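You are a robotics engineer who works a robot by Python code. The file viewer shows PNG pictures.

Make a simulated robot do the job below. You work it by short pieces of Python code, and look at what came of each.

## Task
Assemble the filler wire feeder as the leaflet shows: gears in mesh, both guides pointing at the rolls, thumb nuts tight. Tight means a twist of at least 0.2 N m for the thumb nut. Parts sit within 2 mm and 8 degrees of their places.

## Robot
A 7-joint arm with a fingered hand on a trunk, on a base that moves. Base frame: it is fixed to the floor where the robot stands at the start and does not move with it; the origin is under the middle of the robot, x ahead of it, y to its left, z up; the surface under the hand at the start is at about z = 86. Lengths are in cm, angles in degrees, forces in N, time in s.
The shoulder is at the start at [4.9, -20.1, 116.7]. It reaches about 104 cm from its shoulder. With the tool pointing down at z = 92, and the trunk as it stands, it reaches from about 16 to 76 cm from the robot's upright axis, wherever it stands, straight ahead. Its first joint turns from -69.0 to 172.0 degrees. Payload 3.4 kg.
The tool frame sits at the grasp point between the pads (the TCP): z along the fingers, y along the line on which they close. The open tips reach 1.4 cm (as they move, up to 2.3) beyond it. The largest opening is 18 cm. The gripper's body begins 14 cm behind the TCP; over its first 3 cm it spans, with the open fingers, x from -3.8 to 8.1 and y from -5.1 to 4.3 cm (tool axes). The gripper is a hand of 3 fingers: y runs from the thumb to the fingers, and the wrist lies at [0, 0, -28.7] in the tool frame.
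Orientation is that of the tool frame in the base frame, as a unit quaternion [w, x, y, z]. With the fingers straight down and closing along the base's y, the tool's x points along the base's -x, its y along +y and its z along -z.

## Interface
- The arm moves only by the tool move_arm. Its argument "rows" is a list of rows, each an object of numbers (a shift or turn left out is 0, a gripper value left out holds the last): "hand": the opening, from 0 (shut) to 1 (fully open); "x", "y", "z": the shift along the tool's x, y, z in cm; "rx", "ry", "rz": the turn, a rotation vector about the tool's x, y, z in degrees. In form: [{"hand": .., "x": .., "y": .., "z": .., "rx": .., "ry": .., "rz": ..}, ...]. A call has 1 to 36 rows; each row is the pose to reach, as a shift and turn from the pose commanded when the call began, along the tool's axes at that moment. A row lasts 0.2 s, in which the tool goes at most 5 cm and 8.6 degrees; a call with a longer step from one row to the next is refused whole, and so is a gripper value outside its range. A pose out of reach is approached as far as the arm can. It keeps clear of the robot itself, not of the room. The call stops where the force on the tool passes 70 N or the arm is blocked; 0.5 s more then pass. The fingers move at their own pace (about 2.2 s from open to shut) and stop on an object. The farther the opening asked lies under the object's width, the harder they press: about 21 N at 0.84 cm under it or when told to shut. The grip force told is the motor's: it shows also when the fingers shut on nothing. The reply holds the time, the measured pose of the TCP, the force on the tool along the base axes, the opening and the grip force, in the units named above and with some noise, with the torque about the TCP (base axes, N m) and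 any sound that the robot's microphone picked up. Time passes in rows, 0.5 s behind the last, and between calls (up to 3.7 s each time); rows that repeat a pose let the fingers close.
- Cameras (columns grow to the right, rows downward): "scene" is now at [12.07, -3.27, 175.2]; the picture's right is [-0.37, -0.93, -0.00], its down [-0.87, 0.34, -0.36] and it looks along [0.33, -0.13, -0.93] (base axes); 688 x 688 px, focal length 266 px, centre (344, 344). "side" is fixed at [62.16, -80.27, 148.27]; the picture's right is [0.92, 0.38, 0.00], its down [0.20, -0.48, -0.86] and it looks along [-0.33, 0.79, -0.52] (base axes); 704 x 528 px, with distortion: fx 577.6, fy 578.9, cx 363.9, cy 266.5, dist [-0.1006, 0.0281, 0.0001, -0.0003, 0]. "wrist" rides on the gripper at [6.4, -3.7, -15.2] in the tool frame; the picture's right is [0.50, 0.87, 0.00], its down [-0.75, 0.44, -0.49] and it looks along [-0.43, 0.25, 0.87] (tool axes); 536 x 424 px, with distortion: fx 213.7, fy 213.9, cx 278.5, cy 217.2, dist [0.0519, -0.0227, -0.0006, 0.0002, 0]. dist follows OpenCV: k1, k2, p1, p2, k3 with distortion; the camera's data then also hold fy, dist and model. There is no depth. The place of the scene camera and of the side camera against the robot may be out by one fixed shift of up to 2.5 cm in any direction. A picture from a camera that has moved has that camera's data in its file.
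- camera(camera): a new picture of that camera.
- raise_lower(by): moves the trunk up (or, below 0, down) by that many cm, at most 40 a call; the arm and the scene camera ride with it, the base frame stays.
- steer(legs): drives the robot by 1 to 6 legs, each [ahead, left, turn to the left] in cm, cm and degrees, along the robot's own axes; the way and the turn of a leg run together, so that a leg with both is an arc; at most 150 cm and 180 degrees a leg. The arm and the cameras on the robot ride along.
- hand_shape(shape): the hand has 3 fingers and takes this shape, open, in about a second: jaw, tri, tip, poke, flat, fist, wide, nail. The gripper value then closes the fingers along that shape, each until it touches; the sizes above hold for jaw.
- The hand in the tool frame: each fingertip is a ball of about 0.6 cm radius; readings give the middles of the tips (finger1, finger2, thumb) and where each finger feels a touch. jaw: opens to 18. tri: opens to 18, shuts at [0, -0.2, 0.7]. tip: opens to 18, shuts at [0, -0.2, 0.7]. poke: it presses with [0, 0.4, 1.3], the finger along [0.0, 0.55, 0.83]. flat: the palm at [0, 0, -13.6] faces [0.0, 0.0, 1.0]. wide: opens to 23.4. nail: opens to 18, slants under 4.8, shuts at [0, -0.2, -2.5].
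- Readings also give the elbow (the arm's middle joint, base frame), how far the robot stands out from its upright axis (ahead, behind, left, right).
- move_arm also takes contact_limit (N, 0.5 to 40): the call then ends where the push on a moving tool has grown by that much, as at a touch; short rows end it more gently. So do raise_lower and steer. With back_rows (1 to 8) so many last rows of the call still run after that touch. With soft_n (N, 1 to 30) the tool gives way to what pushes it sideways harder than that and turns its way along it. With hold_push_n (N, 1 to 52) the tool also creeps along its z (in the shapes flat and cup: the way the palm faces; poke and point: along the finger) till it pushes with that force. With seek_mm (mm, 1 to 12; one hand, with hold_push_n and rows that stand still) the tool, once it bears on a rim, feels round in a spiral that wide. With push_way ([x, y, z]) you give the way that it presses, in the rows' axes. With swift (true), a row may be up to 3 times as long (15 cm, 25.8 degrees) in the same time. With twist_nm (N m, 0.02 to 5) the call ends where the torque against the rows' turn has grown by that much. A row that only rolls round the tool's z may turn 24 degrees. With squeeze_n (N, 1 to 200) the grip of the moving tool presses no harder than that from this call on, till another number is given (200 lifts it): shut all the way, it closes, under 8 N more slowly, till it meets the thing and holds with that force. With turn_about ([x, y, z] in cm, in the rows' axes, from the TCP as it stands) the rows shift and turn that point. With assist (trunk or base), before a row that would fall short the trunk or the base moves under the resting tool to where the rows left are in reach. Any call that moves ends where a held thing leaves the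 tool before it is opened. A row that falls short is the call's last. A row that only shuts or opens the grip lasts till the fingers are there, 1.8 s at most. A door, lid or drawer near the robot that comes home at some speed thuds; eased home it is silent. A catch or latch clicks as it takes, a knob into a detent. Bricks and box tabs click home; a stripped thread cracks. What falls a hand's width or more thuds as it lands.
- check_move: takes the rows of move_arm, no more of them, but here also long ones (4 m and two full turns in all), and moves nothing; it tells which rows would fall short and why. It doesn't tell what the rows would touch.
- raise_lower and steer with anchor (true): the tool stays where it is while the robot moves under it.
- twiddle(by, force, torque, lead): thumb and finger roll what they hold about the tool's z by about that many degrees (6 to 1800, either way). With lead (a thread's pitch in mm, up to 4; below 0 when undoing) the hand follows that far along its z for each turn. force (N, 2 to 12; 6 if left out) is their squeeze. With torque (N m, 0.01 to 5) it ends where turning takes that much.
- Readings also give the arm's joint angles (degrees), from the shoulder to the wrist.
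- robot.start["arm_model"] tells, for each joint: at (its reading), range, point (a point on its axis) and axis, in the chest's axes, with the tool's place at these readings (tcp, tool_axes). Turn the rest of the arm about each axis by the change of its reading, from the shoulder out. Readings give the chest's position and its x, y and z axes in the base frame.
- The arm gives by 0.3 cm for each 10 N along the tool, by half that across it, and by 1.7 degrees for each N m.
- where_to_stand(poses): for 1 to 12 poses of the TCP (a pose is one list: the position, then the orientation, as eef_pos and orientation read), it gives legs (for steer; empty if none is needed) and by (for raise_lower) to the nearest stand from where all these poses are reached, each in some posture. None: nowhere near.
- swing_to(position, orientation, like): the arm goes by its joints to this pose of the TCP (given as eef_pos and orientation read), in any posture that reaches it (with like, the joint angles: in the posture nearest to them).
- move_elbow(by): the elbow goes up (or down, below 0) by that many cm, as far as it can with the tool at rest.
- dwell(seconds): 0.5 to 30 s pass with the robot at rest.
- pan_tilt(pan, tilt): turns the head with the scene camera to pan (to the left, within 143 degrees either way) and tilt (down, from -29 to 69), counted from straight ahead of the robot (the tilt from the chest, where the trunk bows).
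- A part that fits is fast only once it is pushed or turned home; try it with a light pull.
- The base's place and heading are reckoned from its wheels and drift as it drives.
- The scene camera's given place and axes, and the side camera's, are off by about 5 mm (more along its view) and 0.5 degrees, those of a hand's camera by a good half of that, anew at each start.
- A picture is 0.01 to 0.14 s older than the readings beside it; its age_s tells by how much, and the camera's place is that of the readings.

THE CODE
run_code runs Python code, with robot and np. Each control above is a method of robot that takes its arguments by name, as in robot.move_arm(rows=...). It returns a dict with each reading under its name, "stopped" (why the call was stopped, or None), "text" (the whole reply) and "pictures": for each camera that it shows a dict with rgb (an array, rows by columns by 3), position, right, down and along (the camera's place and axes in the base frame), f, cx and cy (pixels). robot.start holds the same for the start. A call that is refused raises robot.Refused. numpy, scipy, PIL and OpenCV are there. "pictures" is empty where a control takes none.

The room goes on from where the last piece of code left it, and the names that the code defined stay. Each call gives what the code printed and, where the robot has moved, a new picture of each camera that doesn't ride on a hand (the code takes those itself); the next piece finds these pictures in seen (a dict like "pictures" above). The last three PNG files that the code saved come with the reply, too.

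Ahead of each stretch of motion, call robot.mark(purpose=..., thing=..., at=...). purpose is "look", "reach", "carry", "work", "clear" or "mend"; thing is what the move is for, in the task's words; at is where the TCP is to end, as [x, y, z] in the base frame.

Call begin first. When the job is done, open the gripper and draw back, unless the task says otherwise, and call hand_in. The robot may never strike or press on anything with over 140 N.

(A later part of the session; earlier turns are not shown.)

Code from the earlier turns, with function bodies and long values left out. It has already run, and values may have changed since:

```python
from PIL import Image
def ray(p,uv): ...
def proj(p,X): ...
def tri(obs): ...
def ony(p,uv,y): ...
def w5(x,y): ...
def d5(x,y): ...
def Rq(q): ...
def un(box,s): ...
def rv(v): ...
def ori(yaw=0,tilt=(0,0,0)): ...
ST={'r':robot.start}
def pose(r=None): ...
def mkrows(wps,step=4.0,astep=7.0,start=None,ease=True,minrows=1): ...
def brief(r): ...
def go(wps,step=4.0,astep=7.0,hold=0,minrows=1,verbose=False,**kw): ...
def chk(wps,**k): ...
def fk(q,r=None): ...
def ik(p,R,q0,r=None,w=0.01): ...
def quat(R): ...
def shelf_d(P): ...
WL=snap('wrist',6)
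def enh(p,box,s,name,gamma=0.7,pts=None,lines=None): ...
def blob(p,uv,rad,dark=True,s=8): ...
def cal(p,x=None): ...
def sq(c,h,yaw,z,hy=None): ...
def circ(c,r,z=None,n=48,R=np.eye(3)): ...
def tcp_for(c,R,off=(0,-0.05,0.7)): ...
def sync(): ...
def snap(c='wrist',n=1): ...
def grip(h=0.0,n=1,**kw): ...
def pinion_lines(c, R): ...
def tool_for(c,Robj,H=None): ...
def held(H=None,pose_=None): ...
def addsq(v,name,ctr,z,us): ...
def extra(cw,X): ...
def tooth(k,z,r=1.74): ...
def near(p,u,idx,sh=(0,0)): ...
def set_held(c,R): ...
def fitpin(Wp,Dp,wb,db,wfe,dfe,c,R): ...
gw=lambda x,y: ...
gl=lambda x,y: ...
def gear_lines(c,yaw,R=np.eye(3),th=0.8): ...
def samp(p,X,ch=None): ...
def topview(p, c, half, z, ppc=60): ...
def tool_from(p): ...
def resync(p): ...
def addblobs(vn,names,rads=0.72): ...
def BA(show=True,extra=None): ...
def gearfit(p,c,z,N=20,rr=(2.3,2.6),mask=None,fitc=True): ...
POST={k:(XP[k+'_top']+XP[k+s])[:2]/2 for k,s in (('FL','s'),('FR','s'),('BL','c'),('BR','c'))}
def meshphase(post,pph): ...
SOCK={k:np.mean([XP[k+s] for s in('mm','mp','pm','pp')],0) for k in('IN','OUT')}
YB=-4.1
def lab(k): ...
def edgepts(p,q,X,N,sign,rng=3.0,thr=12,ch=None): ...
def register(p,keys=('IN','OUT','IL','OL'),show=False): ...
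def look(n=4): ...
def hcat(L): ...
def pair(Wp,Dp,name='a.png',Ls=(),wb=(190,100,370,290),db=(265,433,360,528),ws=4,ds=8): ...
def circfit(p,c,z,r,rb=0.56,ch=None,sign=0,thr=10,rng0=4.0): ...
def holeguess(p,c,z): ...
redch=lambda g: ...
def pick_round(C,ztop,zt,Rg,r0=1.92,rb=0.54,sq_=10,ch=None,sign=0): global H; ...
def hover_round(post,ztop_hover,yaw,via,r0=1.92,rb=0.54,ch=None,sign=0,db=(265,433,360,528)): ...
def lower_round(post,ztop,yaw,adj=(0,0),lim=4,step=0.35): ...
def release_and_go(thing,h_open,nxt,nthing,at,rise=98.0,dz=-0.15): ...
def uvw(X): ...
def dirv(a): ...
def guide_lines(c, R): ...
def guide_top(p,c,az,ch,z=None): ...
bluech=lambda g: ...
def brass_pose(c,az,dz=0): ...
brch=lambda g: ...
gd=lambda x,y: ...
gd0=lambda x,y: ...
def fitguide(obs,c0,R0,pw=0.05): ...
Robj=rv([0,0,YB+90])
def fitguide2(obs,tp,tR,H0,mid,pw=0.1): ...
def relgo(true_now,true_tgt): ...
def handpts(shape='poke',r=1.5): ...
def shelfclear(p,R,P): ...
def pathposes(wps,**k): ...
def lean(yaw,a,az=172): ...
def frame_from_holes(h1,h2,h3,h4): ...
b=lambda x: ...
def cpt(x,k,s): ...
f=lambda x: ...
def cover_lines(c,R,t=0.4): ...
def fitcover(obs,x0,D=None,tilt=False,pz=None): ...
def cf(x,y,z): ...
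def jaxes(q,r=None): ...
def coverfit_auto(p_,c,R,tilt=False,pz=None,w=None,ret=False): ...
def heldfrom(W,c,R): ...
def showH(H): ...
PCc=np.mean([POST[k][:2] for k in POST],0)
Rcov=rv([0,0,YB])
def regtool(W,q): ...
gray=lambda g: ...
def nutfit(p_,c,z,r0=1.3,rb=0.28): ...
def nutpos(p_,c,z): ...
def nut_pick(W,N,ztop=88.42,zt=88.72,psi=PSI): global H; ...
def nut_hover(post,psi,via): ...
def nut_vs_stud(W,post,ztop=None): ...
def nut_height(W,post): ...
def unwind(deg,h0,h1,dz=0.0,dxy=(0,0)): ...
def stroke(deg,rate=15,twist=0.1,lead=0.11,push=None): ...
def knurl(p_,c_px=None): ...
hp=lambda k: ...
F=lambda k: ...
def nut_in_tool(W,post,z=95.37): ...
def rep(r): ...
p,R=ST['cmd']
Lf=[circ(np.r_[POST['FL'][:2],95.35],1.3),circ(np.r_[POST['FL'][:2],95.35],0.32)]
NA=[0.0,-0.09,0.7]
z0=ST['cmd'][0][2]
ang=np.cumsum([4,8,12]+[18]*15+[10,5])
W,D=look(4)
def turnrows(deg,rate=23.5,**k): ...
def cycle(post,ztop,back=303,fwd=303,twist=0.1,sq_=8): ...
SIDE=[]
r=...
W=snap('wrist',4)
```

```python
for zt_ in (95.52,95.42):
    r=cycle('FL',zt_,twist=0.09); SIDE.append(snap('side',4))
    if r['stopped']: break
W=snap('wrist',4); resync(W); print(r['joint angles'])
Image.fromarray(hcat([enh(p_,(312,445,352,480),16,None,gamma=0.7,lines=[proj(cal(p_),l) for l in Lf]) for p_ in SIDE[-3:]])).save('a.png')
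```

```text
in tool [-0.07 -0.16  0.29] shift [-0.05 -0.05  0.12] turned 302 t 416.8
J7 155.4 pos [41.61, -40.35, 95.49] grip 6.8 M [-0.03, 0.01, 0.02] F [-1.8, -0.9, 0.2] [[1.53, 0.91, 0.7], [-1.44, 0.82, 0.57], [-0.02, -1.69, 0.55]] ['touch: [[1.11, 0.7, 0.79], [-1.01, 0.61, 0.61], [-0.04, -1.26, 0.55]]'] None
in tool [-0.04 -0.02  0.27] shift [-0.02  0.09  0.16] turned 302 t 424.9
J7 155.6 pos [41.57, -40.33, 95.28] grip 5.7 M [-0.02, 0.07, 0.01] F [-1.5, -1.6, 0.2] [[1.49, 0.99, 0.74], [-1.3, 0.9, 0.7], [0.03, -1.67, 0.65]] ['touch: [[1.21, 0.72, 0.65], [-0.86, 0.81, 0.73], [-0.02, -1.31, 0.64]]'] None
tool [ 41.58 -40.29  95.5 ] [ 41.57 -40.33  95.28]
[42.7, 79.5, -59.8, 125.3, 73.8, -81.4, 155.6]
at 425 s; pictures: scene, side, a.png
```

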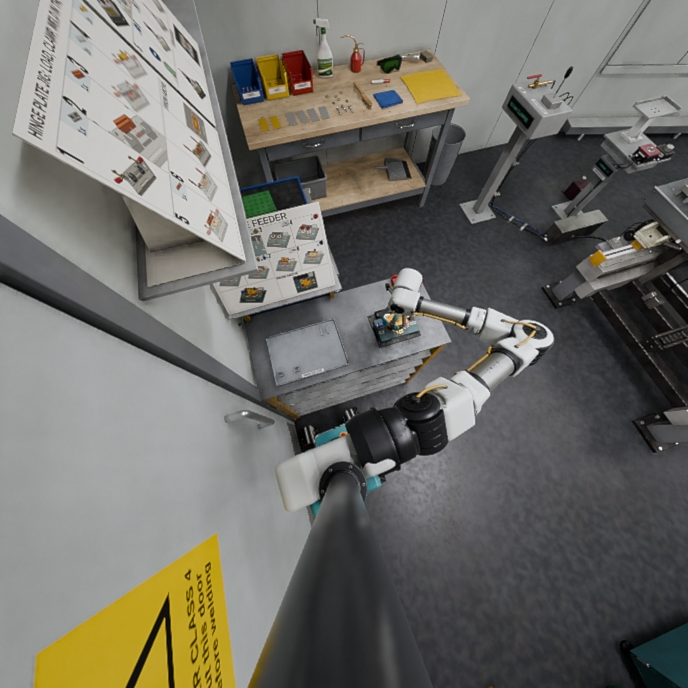

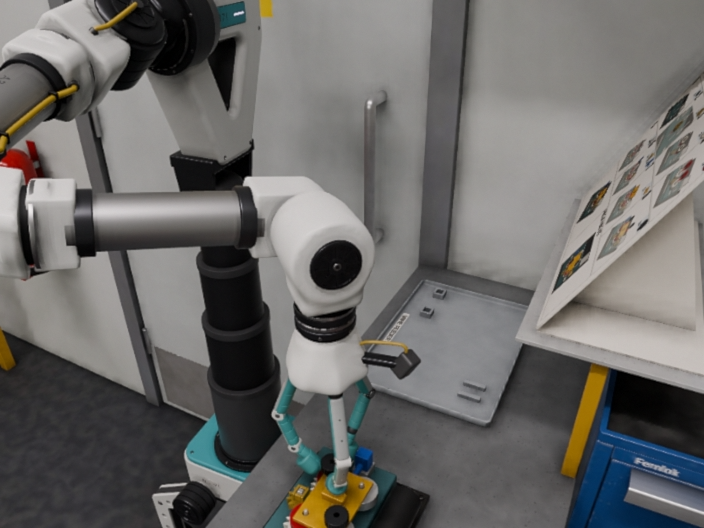

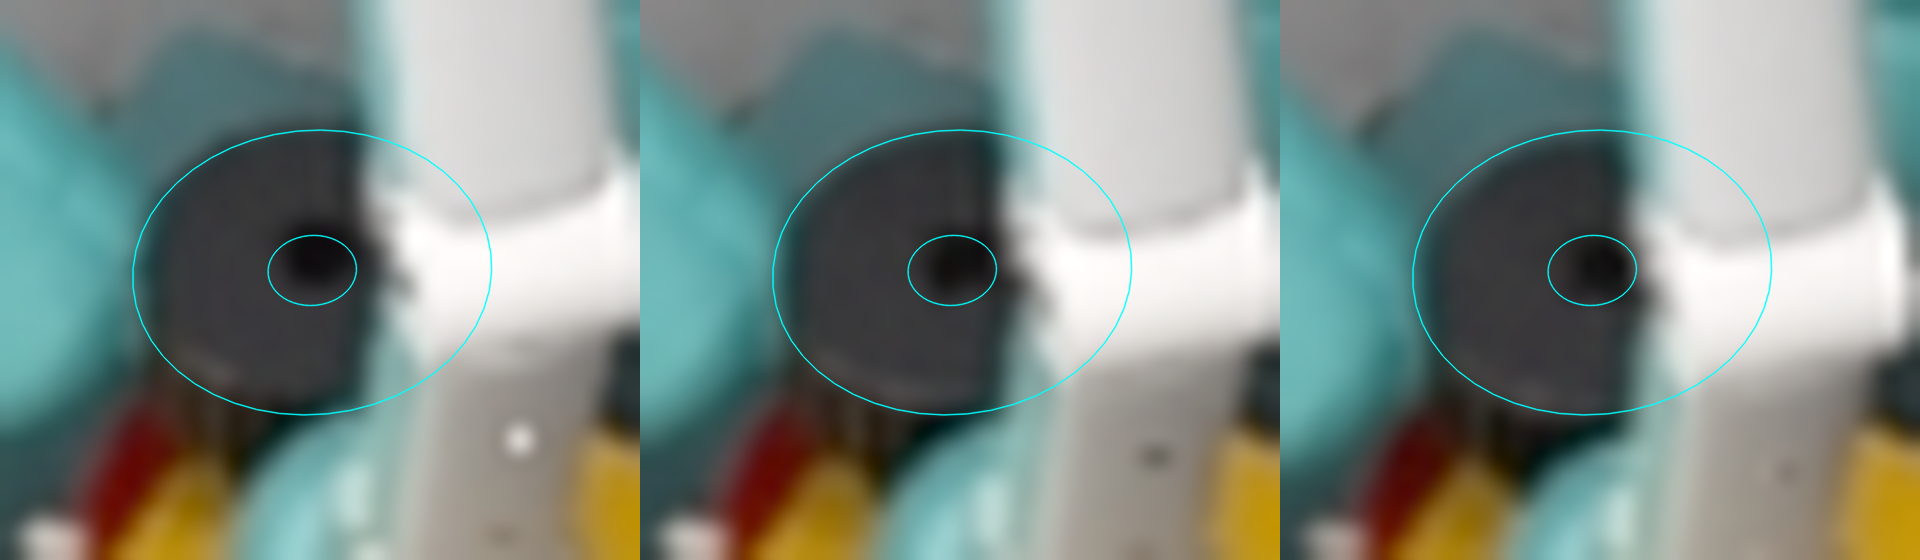

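```python
def cycle2(post,ztop,back,fwd,rate,twist,sq_,dzt=0.05):
    r=robot.move_arm(rows=[{'hand':0.175}]+turnrows(-back),turn_about=NA); ST['r']=r; ST['hand']=0.175; rep(r)
    if r['stopped']: print(r['text']); return r
    W=snap('wrist',5); tp,tR=tool_from(W); l=nut_in_tool(W,post,ztop); print('in tool',l)
    sh=np.r_[np.clip(l[:2]-[-0.03,-0.13],-0.3,0.3),np.clip(l[2]-dzt,-0.3,0.3)]
    k={a:round(float(v),3) for a,v in zip('xyz',sh)}; j0=r['joint angles'][6]
    r=robot.move_arm(rows=[dict(k,hand=0.15),dict(k,hand=0.0),dict(k,hand=0.0)]+turnrows(fwd,rate,**k),twist_nm=twist,turn_about=NA,squeeze_n=sq_); ST['r']=r; ST['hand']=0.0
    print('shift',sh,'turned',round(r['joint angles'][6]-j0),'t',r['time_s']); rep(r); return r
r=cycle2('FL',95.39,300,260,12,0.1,12,dzt=0.08)
W,D=look(5); resync(W); nut_height(W,'FL')
Image.fromarray(hcat([enh(W,(205,120,345,260),6,None,gamma=0.8),enh(D,(290,428,390,518),9,None,gamma=0.8,lines=[proj(cal(D),l) for l in Lf])])).save('a.png')
```

```text
J7 -143.7 pos [41.61, -40.15, 95.56] grip 0.0 M [-0.01, -0.01, 0.0] F [0.2, 0.5, -0.2] [[1.9, 1.21, 0.76], [-1.89, 1.08, 0.7], [-0.04, -2.25, 0.72]] [] None
coverfit [ 0.07  0.07  0.   -0.   -0.    0.    0.  ] n 49 mad 0.16
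nut top [ 41.85 -40.34  95.7 ] over cover 2.4748834428999373 miss 0.06212738834272013 in tool [ 0.16 -0.18 -0.22]
in tool [ 0.03 -0.1   0.09]
shift [0.06 0.03 0.01] turned 136 t 433.6
J7 -7.4 pos [41.73, -40.31, 95.36] grip 11.7 M [-0.02, -0.02, 0.09] F [2.3, -0.8, -0.5] [[1.45, 0.8, 0.6], [-1.29, 0.75, 0.64], [-0.05, -1.75, 0.59]] ['touch: [[1.11, 0.51, 0.55], [-0.99, 0.63, 0.62], [-0.02, -1.39, 0.57]]'] stopped in row 16: the torque grew by the amount asked; the commanded pose is now the measured one
tool [ 41.77 -40.35  95.34] [ 41.73 -40.31  95.36]
coverfit [-0.13 -0.07 -0.    0.    0.    0.17  0.  ] n 9 mad 0.05
nut top [ 41.61 -40.5   95.48] over cover 2.2594799749042664 miss 0.027227214619919702 in tool [ 0.04 -0.22 -0.14]
at 434 s; pictures: scene, side, a.png
```

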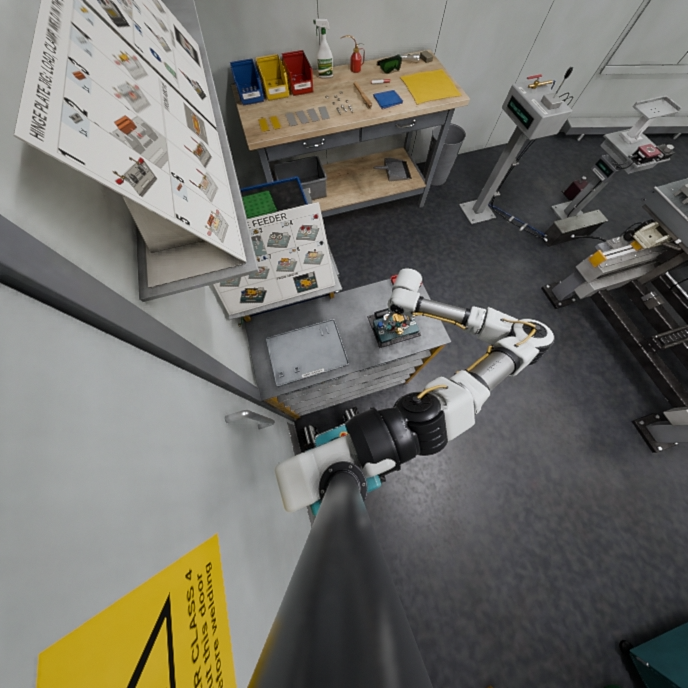

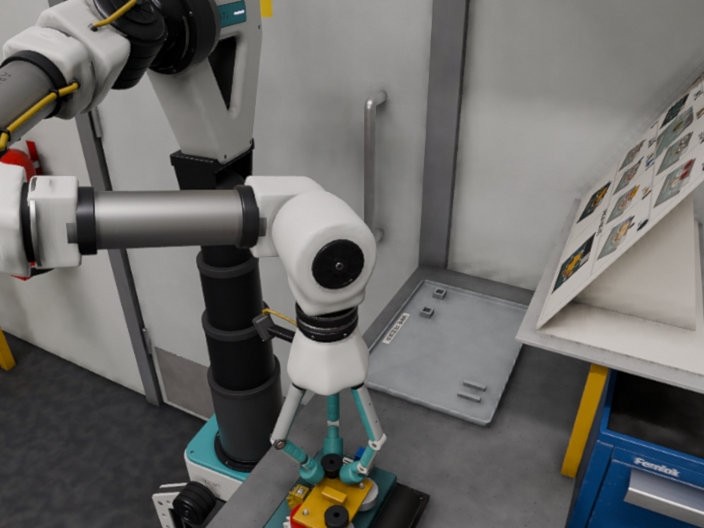

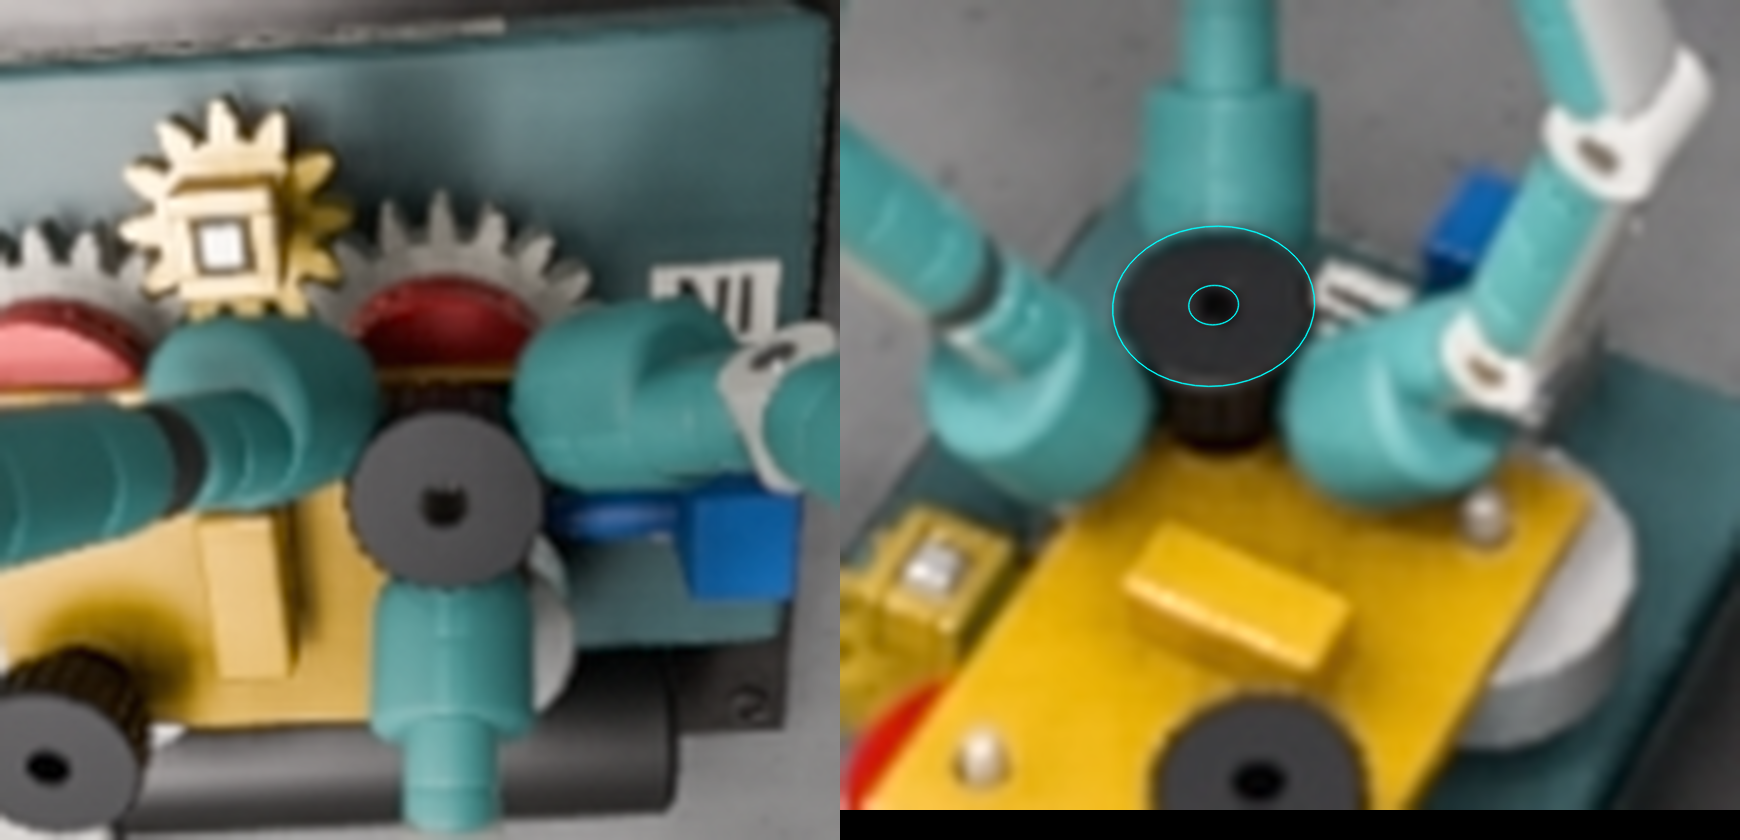

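```python
r=robot.move_arm(rows=[{'hand':0.0}]*3,squeeze_n=200); ST['r']=r; rep(r)
r=robot.move_arm(rows=[{'rz':float(a)} for a in np.arange(3,28,3.0)],twist_nm=round(0.3-max(0.05,r['moment'][2]),2),turn_about=NA); ST['r']=r; rep(r)
W=snap('wrist',4)
Image.fromarray(enh(W,(235,160,325,250),9,None,gamma=0.7)).save('a.png')
```

```text
J7 -7.9 pos [41.71, -40.31, 95.34] grip 20.8 M [-0.01, -0.02, 0.14] F [2.0, -0.9, -0.3] [[1.45, 0.8, 0.6], [-1.29, 0.75, 0.64], [0.08, -1.68, 0.54]] ['touch: [[1.11, 0.55, 0.57], [-1.0, 0.65, 0.58], [-0.02, -1.29, 0.48]]'] None
J7 18.7 pos [41.73, -40.36, 95.33] grip 21.0 M [0.0, -0.01, 0.2] F [0.9, -1.4, 0.5] [[1.44, 0.65, 0.61], [-1.29, 0.75, 0.64], [0.08, -1.68, 0.54]] ['touch: [[1.08, 0.56, 0.65], [-1.02, 0.52, 0.64], [0.05, -1.38, 0.42]]'] None
at 437 s; pictures: scene, side, a.png
```

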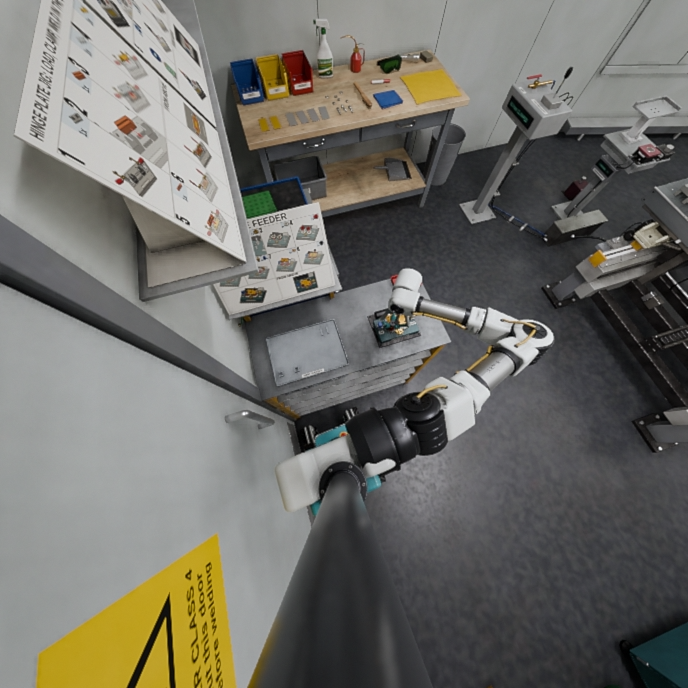

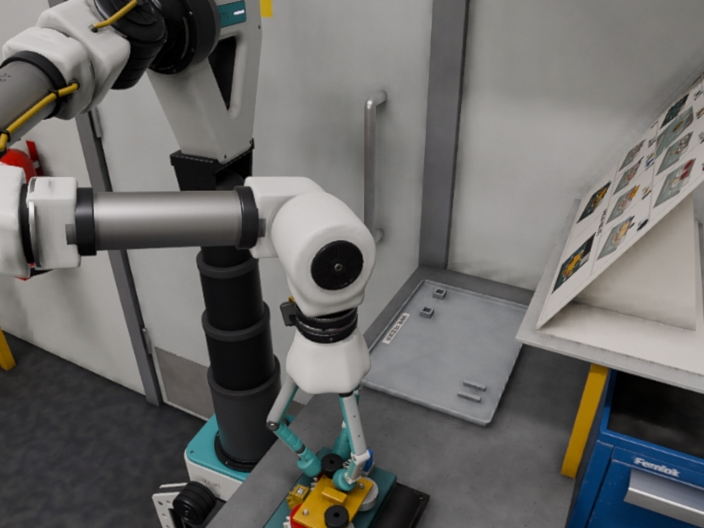

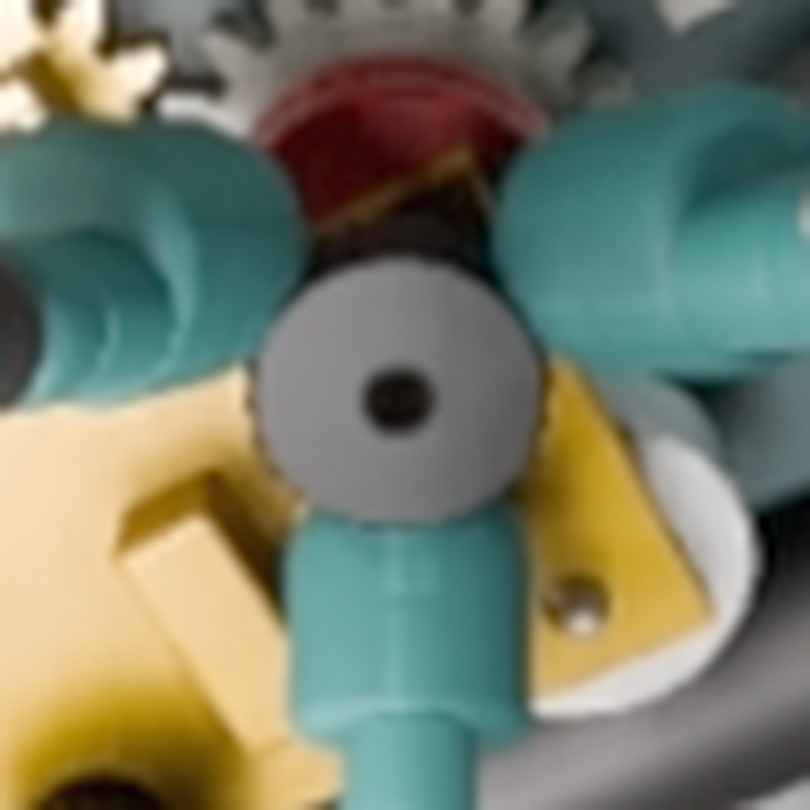

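```python
r=robot.move_arm(rows=[{'rz':float(a)} for a in np.arange(2,25,2.0)],twist_nm=0.11,turn_about=NA); ST['r']=r; rep(r)
r=robot.dwell(seconds=0.5); ST['r']=r; rep(r)
W=snap('wrist',4); D=snap('side',4)
Image.fromarray(hcat([enh(W,(235,160,325,250),9,None,gamma=0.7),enh(D,(290,428,390,518),9,None,gamma=0.8,lines=[proj(cal(D),l) for l in Lf])])).save('a.png')
```

```text
J7 42.4 pos [41.75, -40.37, 95.44] grip 21.0 M [-0.01, -0.01, 0.28] F [-2.0, -0.7, 0.3] [[1.44, 0.65, 0.61], [-1.26, 0.73, 0.54], [0.08, -1.68, 0.54]] ['touch: [[1.06, 0.66, 0.63], [-1.02, 0.6, 0.58], [0.0, -1.41, 0.59]]'] None
J7 42.4 pos [41.75, -40.37, 95.44] grip 20.5 M [0.01, -0.03, 0.25] F [-1.8, -0.1, -0.3] [[1.44, 0.65, 0.61], [-1.26, 0.73, 0.54], [0.08, -1.68, 0.54]] ['touch: [[1.12, 0.62, 0.63], [-1.03, 0.58, 0.53], [-0.07, -1.37, 0.45]]'] None
at 440 s; pictures: scene, side, a.png
```

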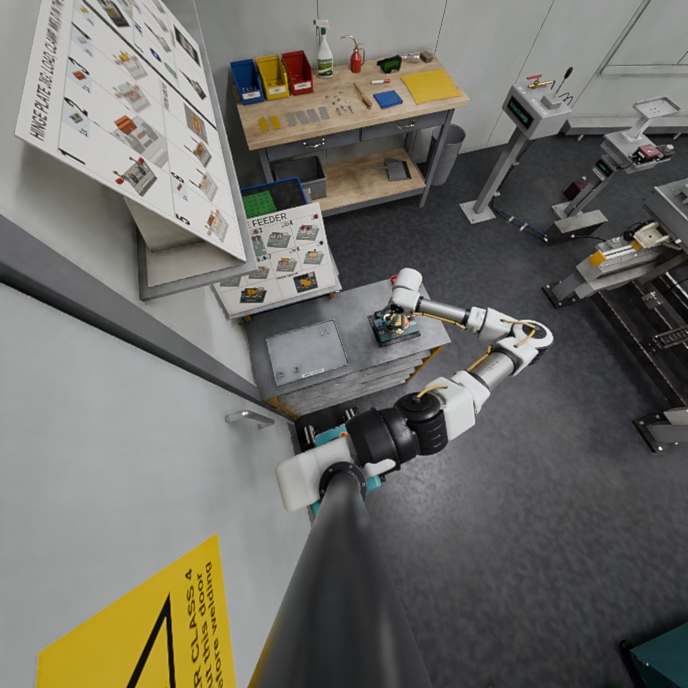

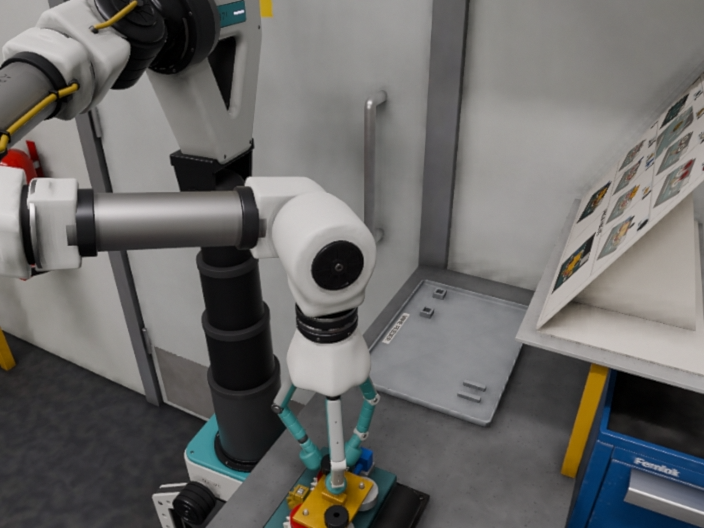

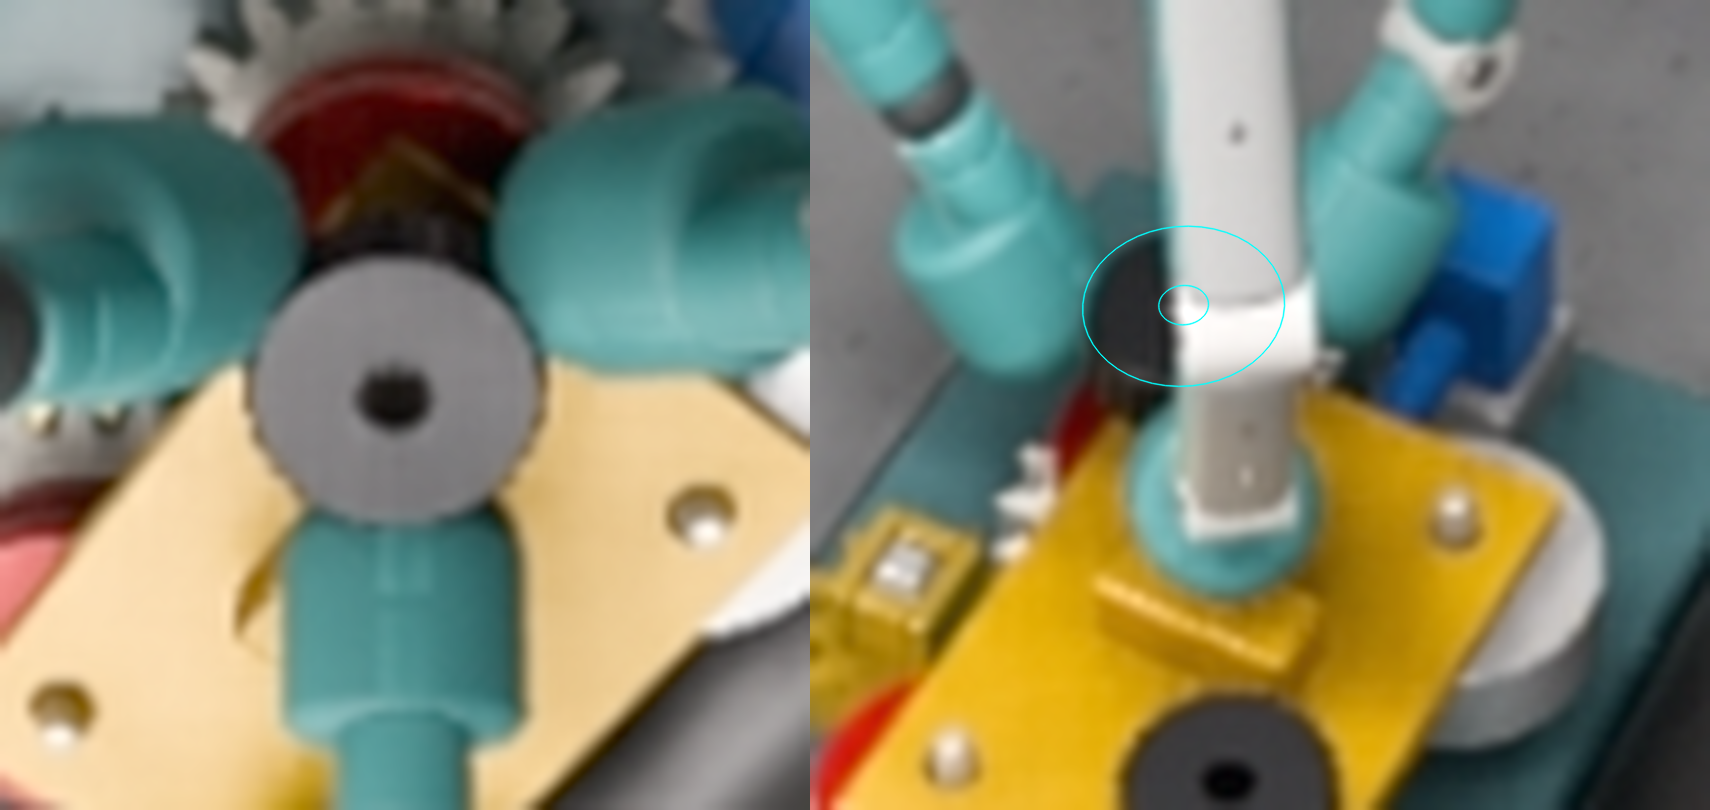

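```python
r=robot.move_arm(rows=[{'rz':float(a)} for a in (2,4,6,8,10)],twist_nm=0.08,turn_about=NA); ST['r']=r; rep(r)
r=robot.dwell(seconds=0.5); ST['r']=r; rep(r); print([l for l in r['text'].split('\n') if 'sound' in l or 'crack' in l])
```

```text
J7 52.7 pos [41.76, -40.39, 95.43] grip 20.6 M [0.04, 0.03, 0.3] F [-1.0, -0.3, 0.6] [[1.44, 0.65, 0.61], [-1.26, 0.73, 0.54], [-0.02, -1.75, 0.59]] ['touch: [[1.1, 0.56, 0.71], [-0.97, 0.56, 0.57], [0.05, -1.47, 0.62]]'] None
J7 52.7 pos [41.75, -40.39, 95.43] grip 21.2 M [0.0, -0.01, 0.32] F [-1.3, 0.1, 0.9] [[1.44, 0.65, 0.61], [-1.26, 0.73, 0.54], [-0.02, -1.75, 0.59]] ['touch: [[1.08, 0.59, 0.63], [-0.95, 0.52, 0.62], [-0.01, -1.32, 0.64]]'] None
[]
at 442 s; pictures: scene, side
```

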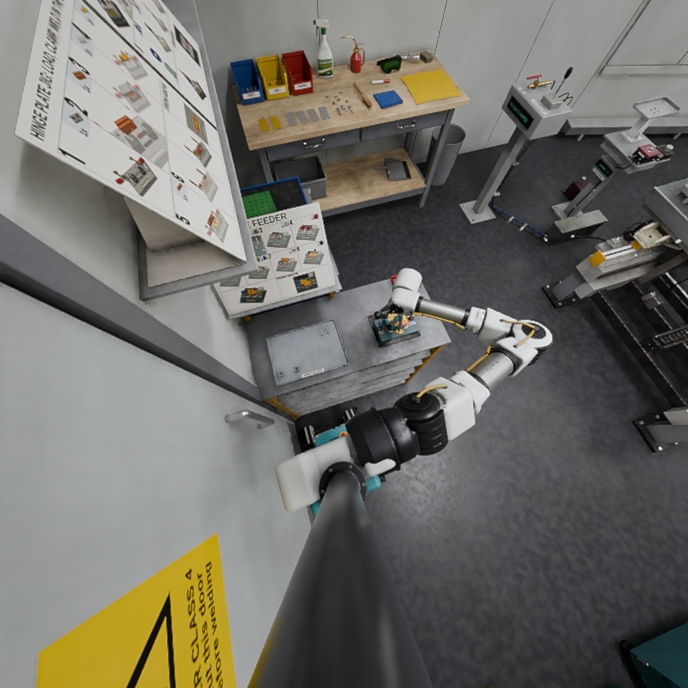

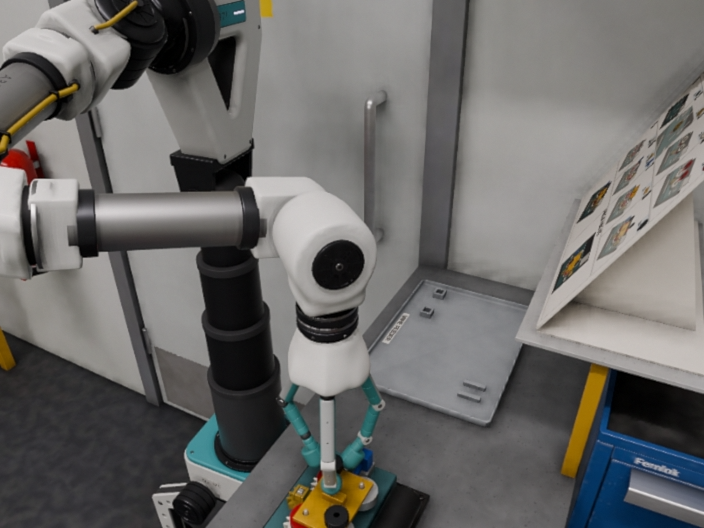

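```python
W=snap('wrist',3); resync(W); p,R=ST['cmd']
robot.mark(purpose="clear",thing="thumb nut",at=[34.0,-36.0,108.0])
r=robot.move_arm(rows=[{'hand':0.16},{'hand':0.16}],squeeze_n=8); ST['r']=r; ST['hand']=0.16; rep(r)
if r['finger_force']<1:
    r=go([(p+[0,0,2.3],R,0.19),(np.array([40.5,-41.5,101.0]),R,0.55),(np.array([38.5,-42.5,102.5]),R,1.0)],step=1.3,hold=1); rep(r)
    W,D=look(6); resync(W); Wfin=W
    Image.fromarray(W['rgb']).resize((1072,848),Image.BICUBIC).save('b.png')
    u0,v0=proj(cal(W),[42,-43.5,92])[0].astype(int)
    Image.fromarray(enh(W,(u0-75,v0-75,u0+75,v0+75),7,None,gamma=0.9)).save('a.png')
```

```text
tool [ 41.76 -40.36  95.42] [ 41.75 -40.39  95.43]
J7 53.1 pos [41.78, -40.37, 95.43] grip 0.0 M [0.0, 0.01, -0.01] F [-0.6, -0.7, 0.5] [[1.65, 0.68, 0.68], [-1.43, 0.91, 0.59], [-0.12, -1.96, 0.57]] ['touch: [[1.1, 0.53, 0.68], [-1.01, 0.67, 0.58], [0.08, -1.41, 0.63]]'] None
t 445.2 pos [ 38.57 -42.43 102.63] err [0.07 0.07 0.13] angerr [ 0.07 -0.03 -0.5 ] F [0.9, -0.7, -0.9] M [-0.03, 0.0, -0.01] open 15.04 grip 0.1 stopped None
J7 51.4 pos [38.57, -42.43, 102.63] grip 0.1 M [-0.03, 0.0, -0.01] F [0.9, -0.7, -0.9] [[6.93, 4.07, 0.68], [-7.03, 4.07, 0.8], [-0.03, -8.04, 0.69]] [] None
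tool [ 38.64 -42.3  102.63] [ 38.57 -42.43 102.63]
at 445 s; pictures: scene, side, b.png, a.png
```

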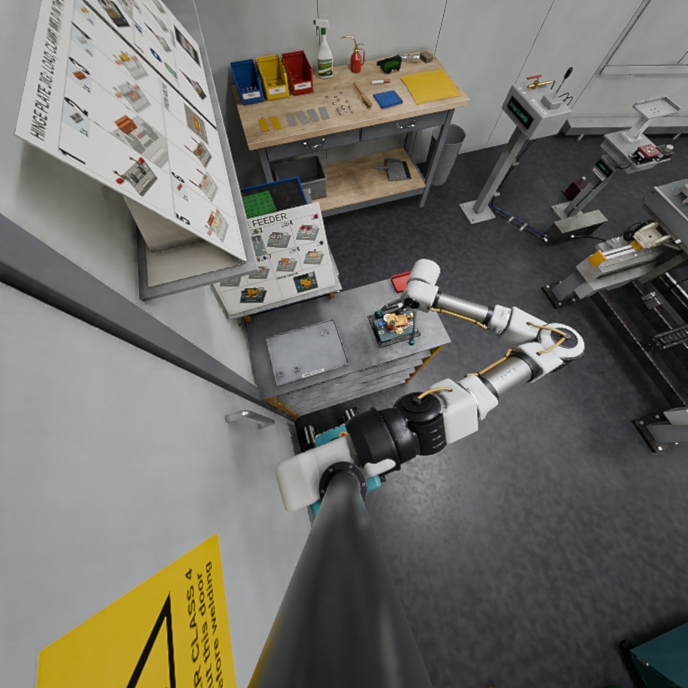

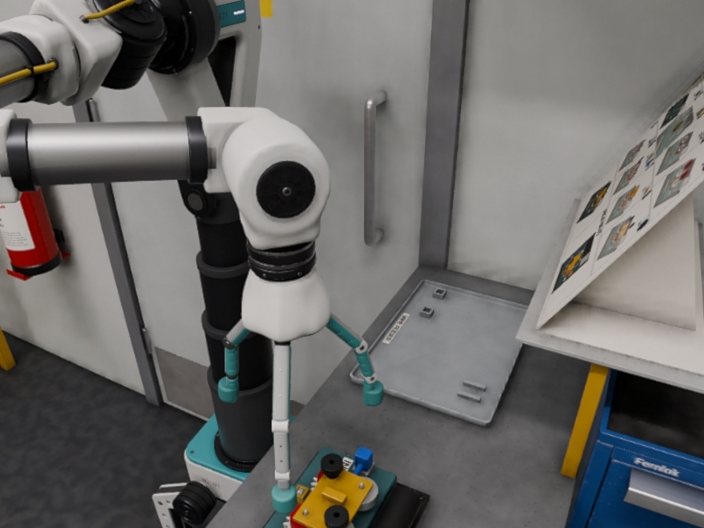

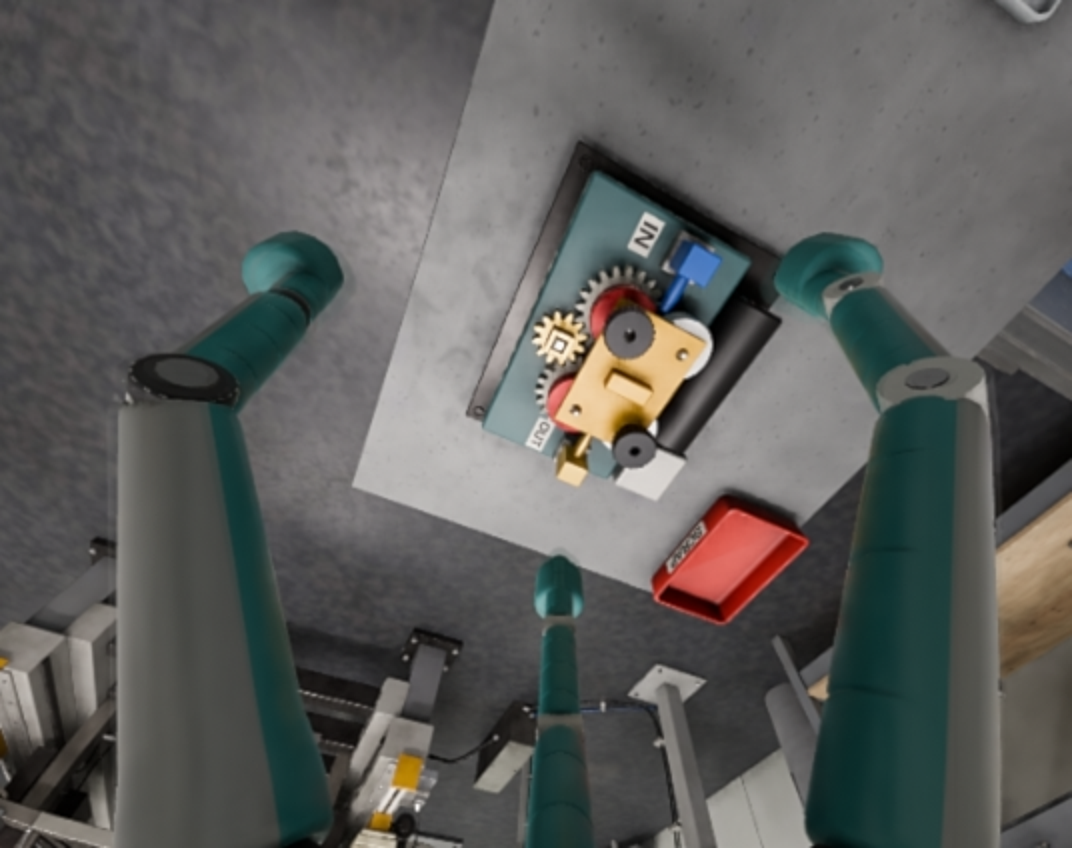

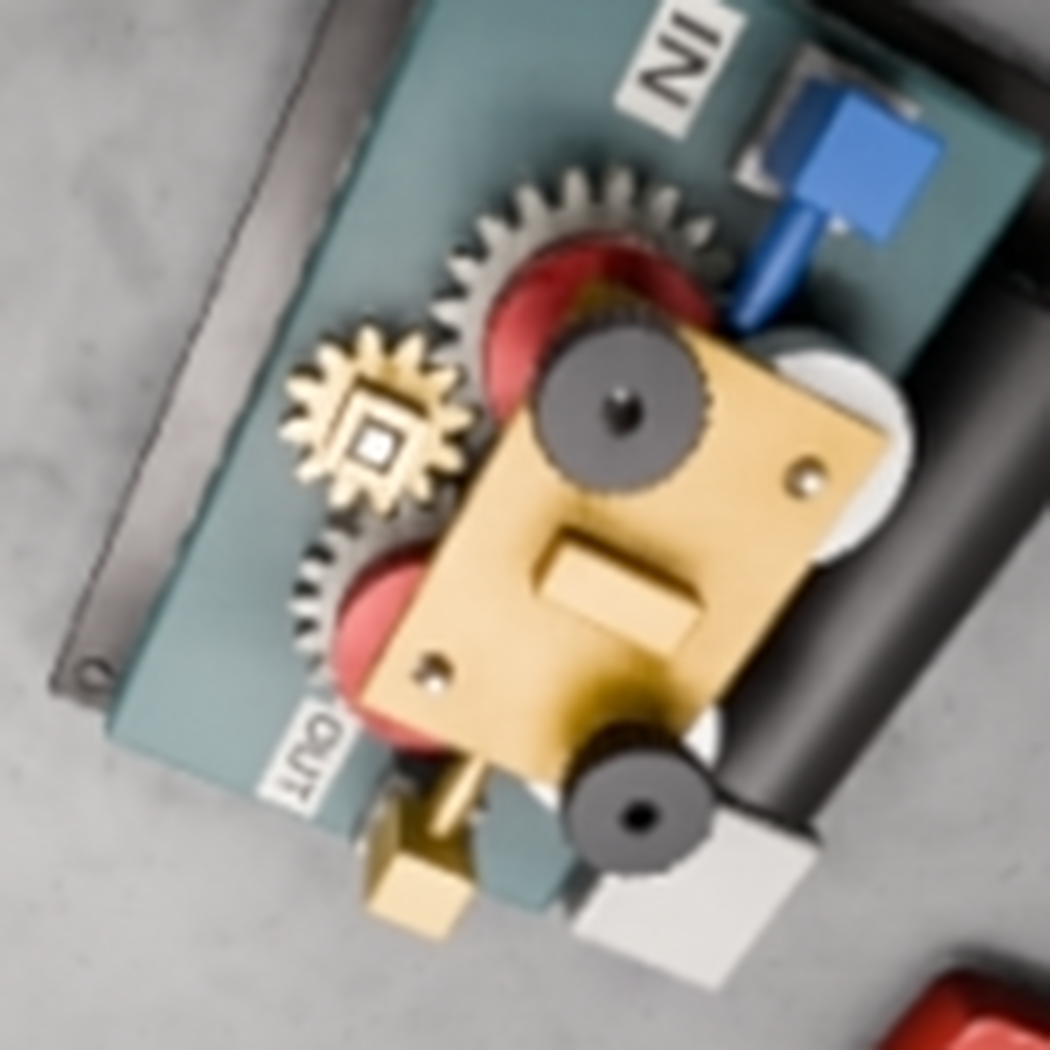

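```python
p,R=ST['cmd']
robot.mark(purpose="clear",thing="feeder",at=[33.0,-38.0,110.0])
wps=[(np.array([33.0,-38.0,110.0]),R,1.0)]
chk(wps,step=3); r=go(wps,step=3); rep(r)
q=register(Wfin,keys=('IL','OL'))
Ls=guide_lines(np.r_[SOCK['OUT'][:2],93.37],Robj)[:1]+guide_lines(np.r_[SOCK['IN'][:2],93.37],rv([0,0,YB-90]))[:1]+[guide_lines(np.r_[SOCK['OUT'][:2],93.37],Robj)[-1],guide_lines(np.r_[SOCK['IN'][:2],93.37],rv([0,0,YB-90]))[-1]]+cover_lines(np.r_[PCc,93.2],Rcov)+[circ(np.r_[POST[k][:2],95.36],1.3) for k in('FL','BR')]
D=snap('side',6)
u0,v0=proj(cal(Wfin),[42,-43.5,92])[0].astype(int)
Image.fromarray(hcat([enh(Wfin,(u0-70,v0-70,u0+70,v0+70),6,None,gamma=0.9,lines=[proj(cal(q),l) for l in Ls]),enh(D,(275,435,395,528),9,None,gamma=0.9,lines=[proj(cal(D),l) for l in Ls])])).save('a.png')
Image.fromarray(WL['rgb']).resize((1340,1060),Image.BICUBIC).save('b.png')
```

```text
5 every row is in reach
fingertips at the last pose, as now bent (base frame): [[38.8, -30.8, 109.1], [36.4, -47.1, 109.2], [23.4, -36.8, 109.2]]
t 447.2 pos [ 32.9  -38.19 110.04] err [-0.1  -0.19  0.04] angerr [0.12 0.21 0.07] F [0.3, 0.0, 0.2] M [0.01, 0.0, 0.02] open 17.89 grip 0.1 stopped None
J7 59.1 pos [32.9, -38.19, 110.04] grip 0.1 M [0.01, 0.0, 0.02] F [0.3, 0.0, 0.2] [[8.3, 4.84, 0.67], [-8.34, 4.83, 0.78], [0.02, -9.66, 0.68]] [] None
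reg [ 0.01  0.11  0.08 -0.03  0.02 -0.01] n 45 mad 0.1
at 447 s; pictures: scene, side, a.png, b.png
```

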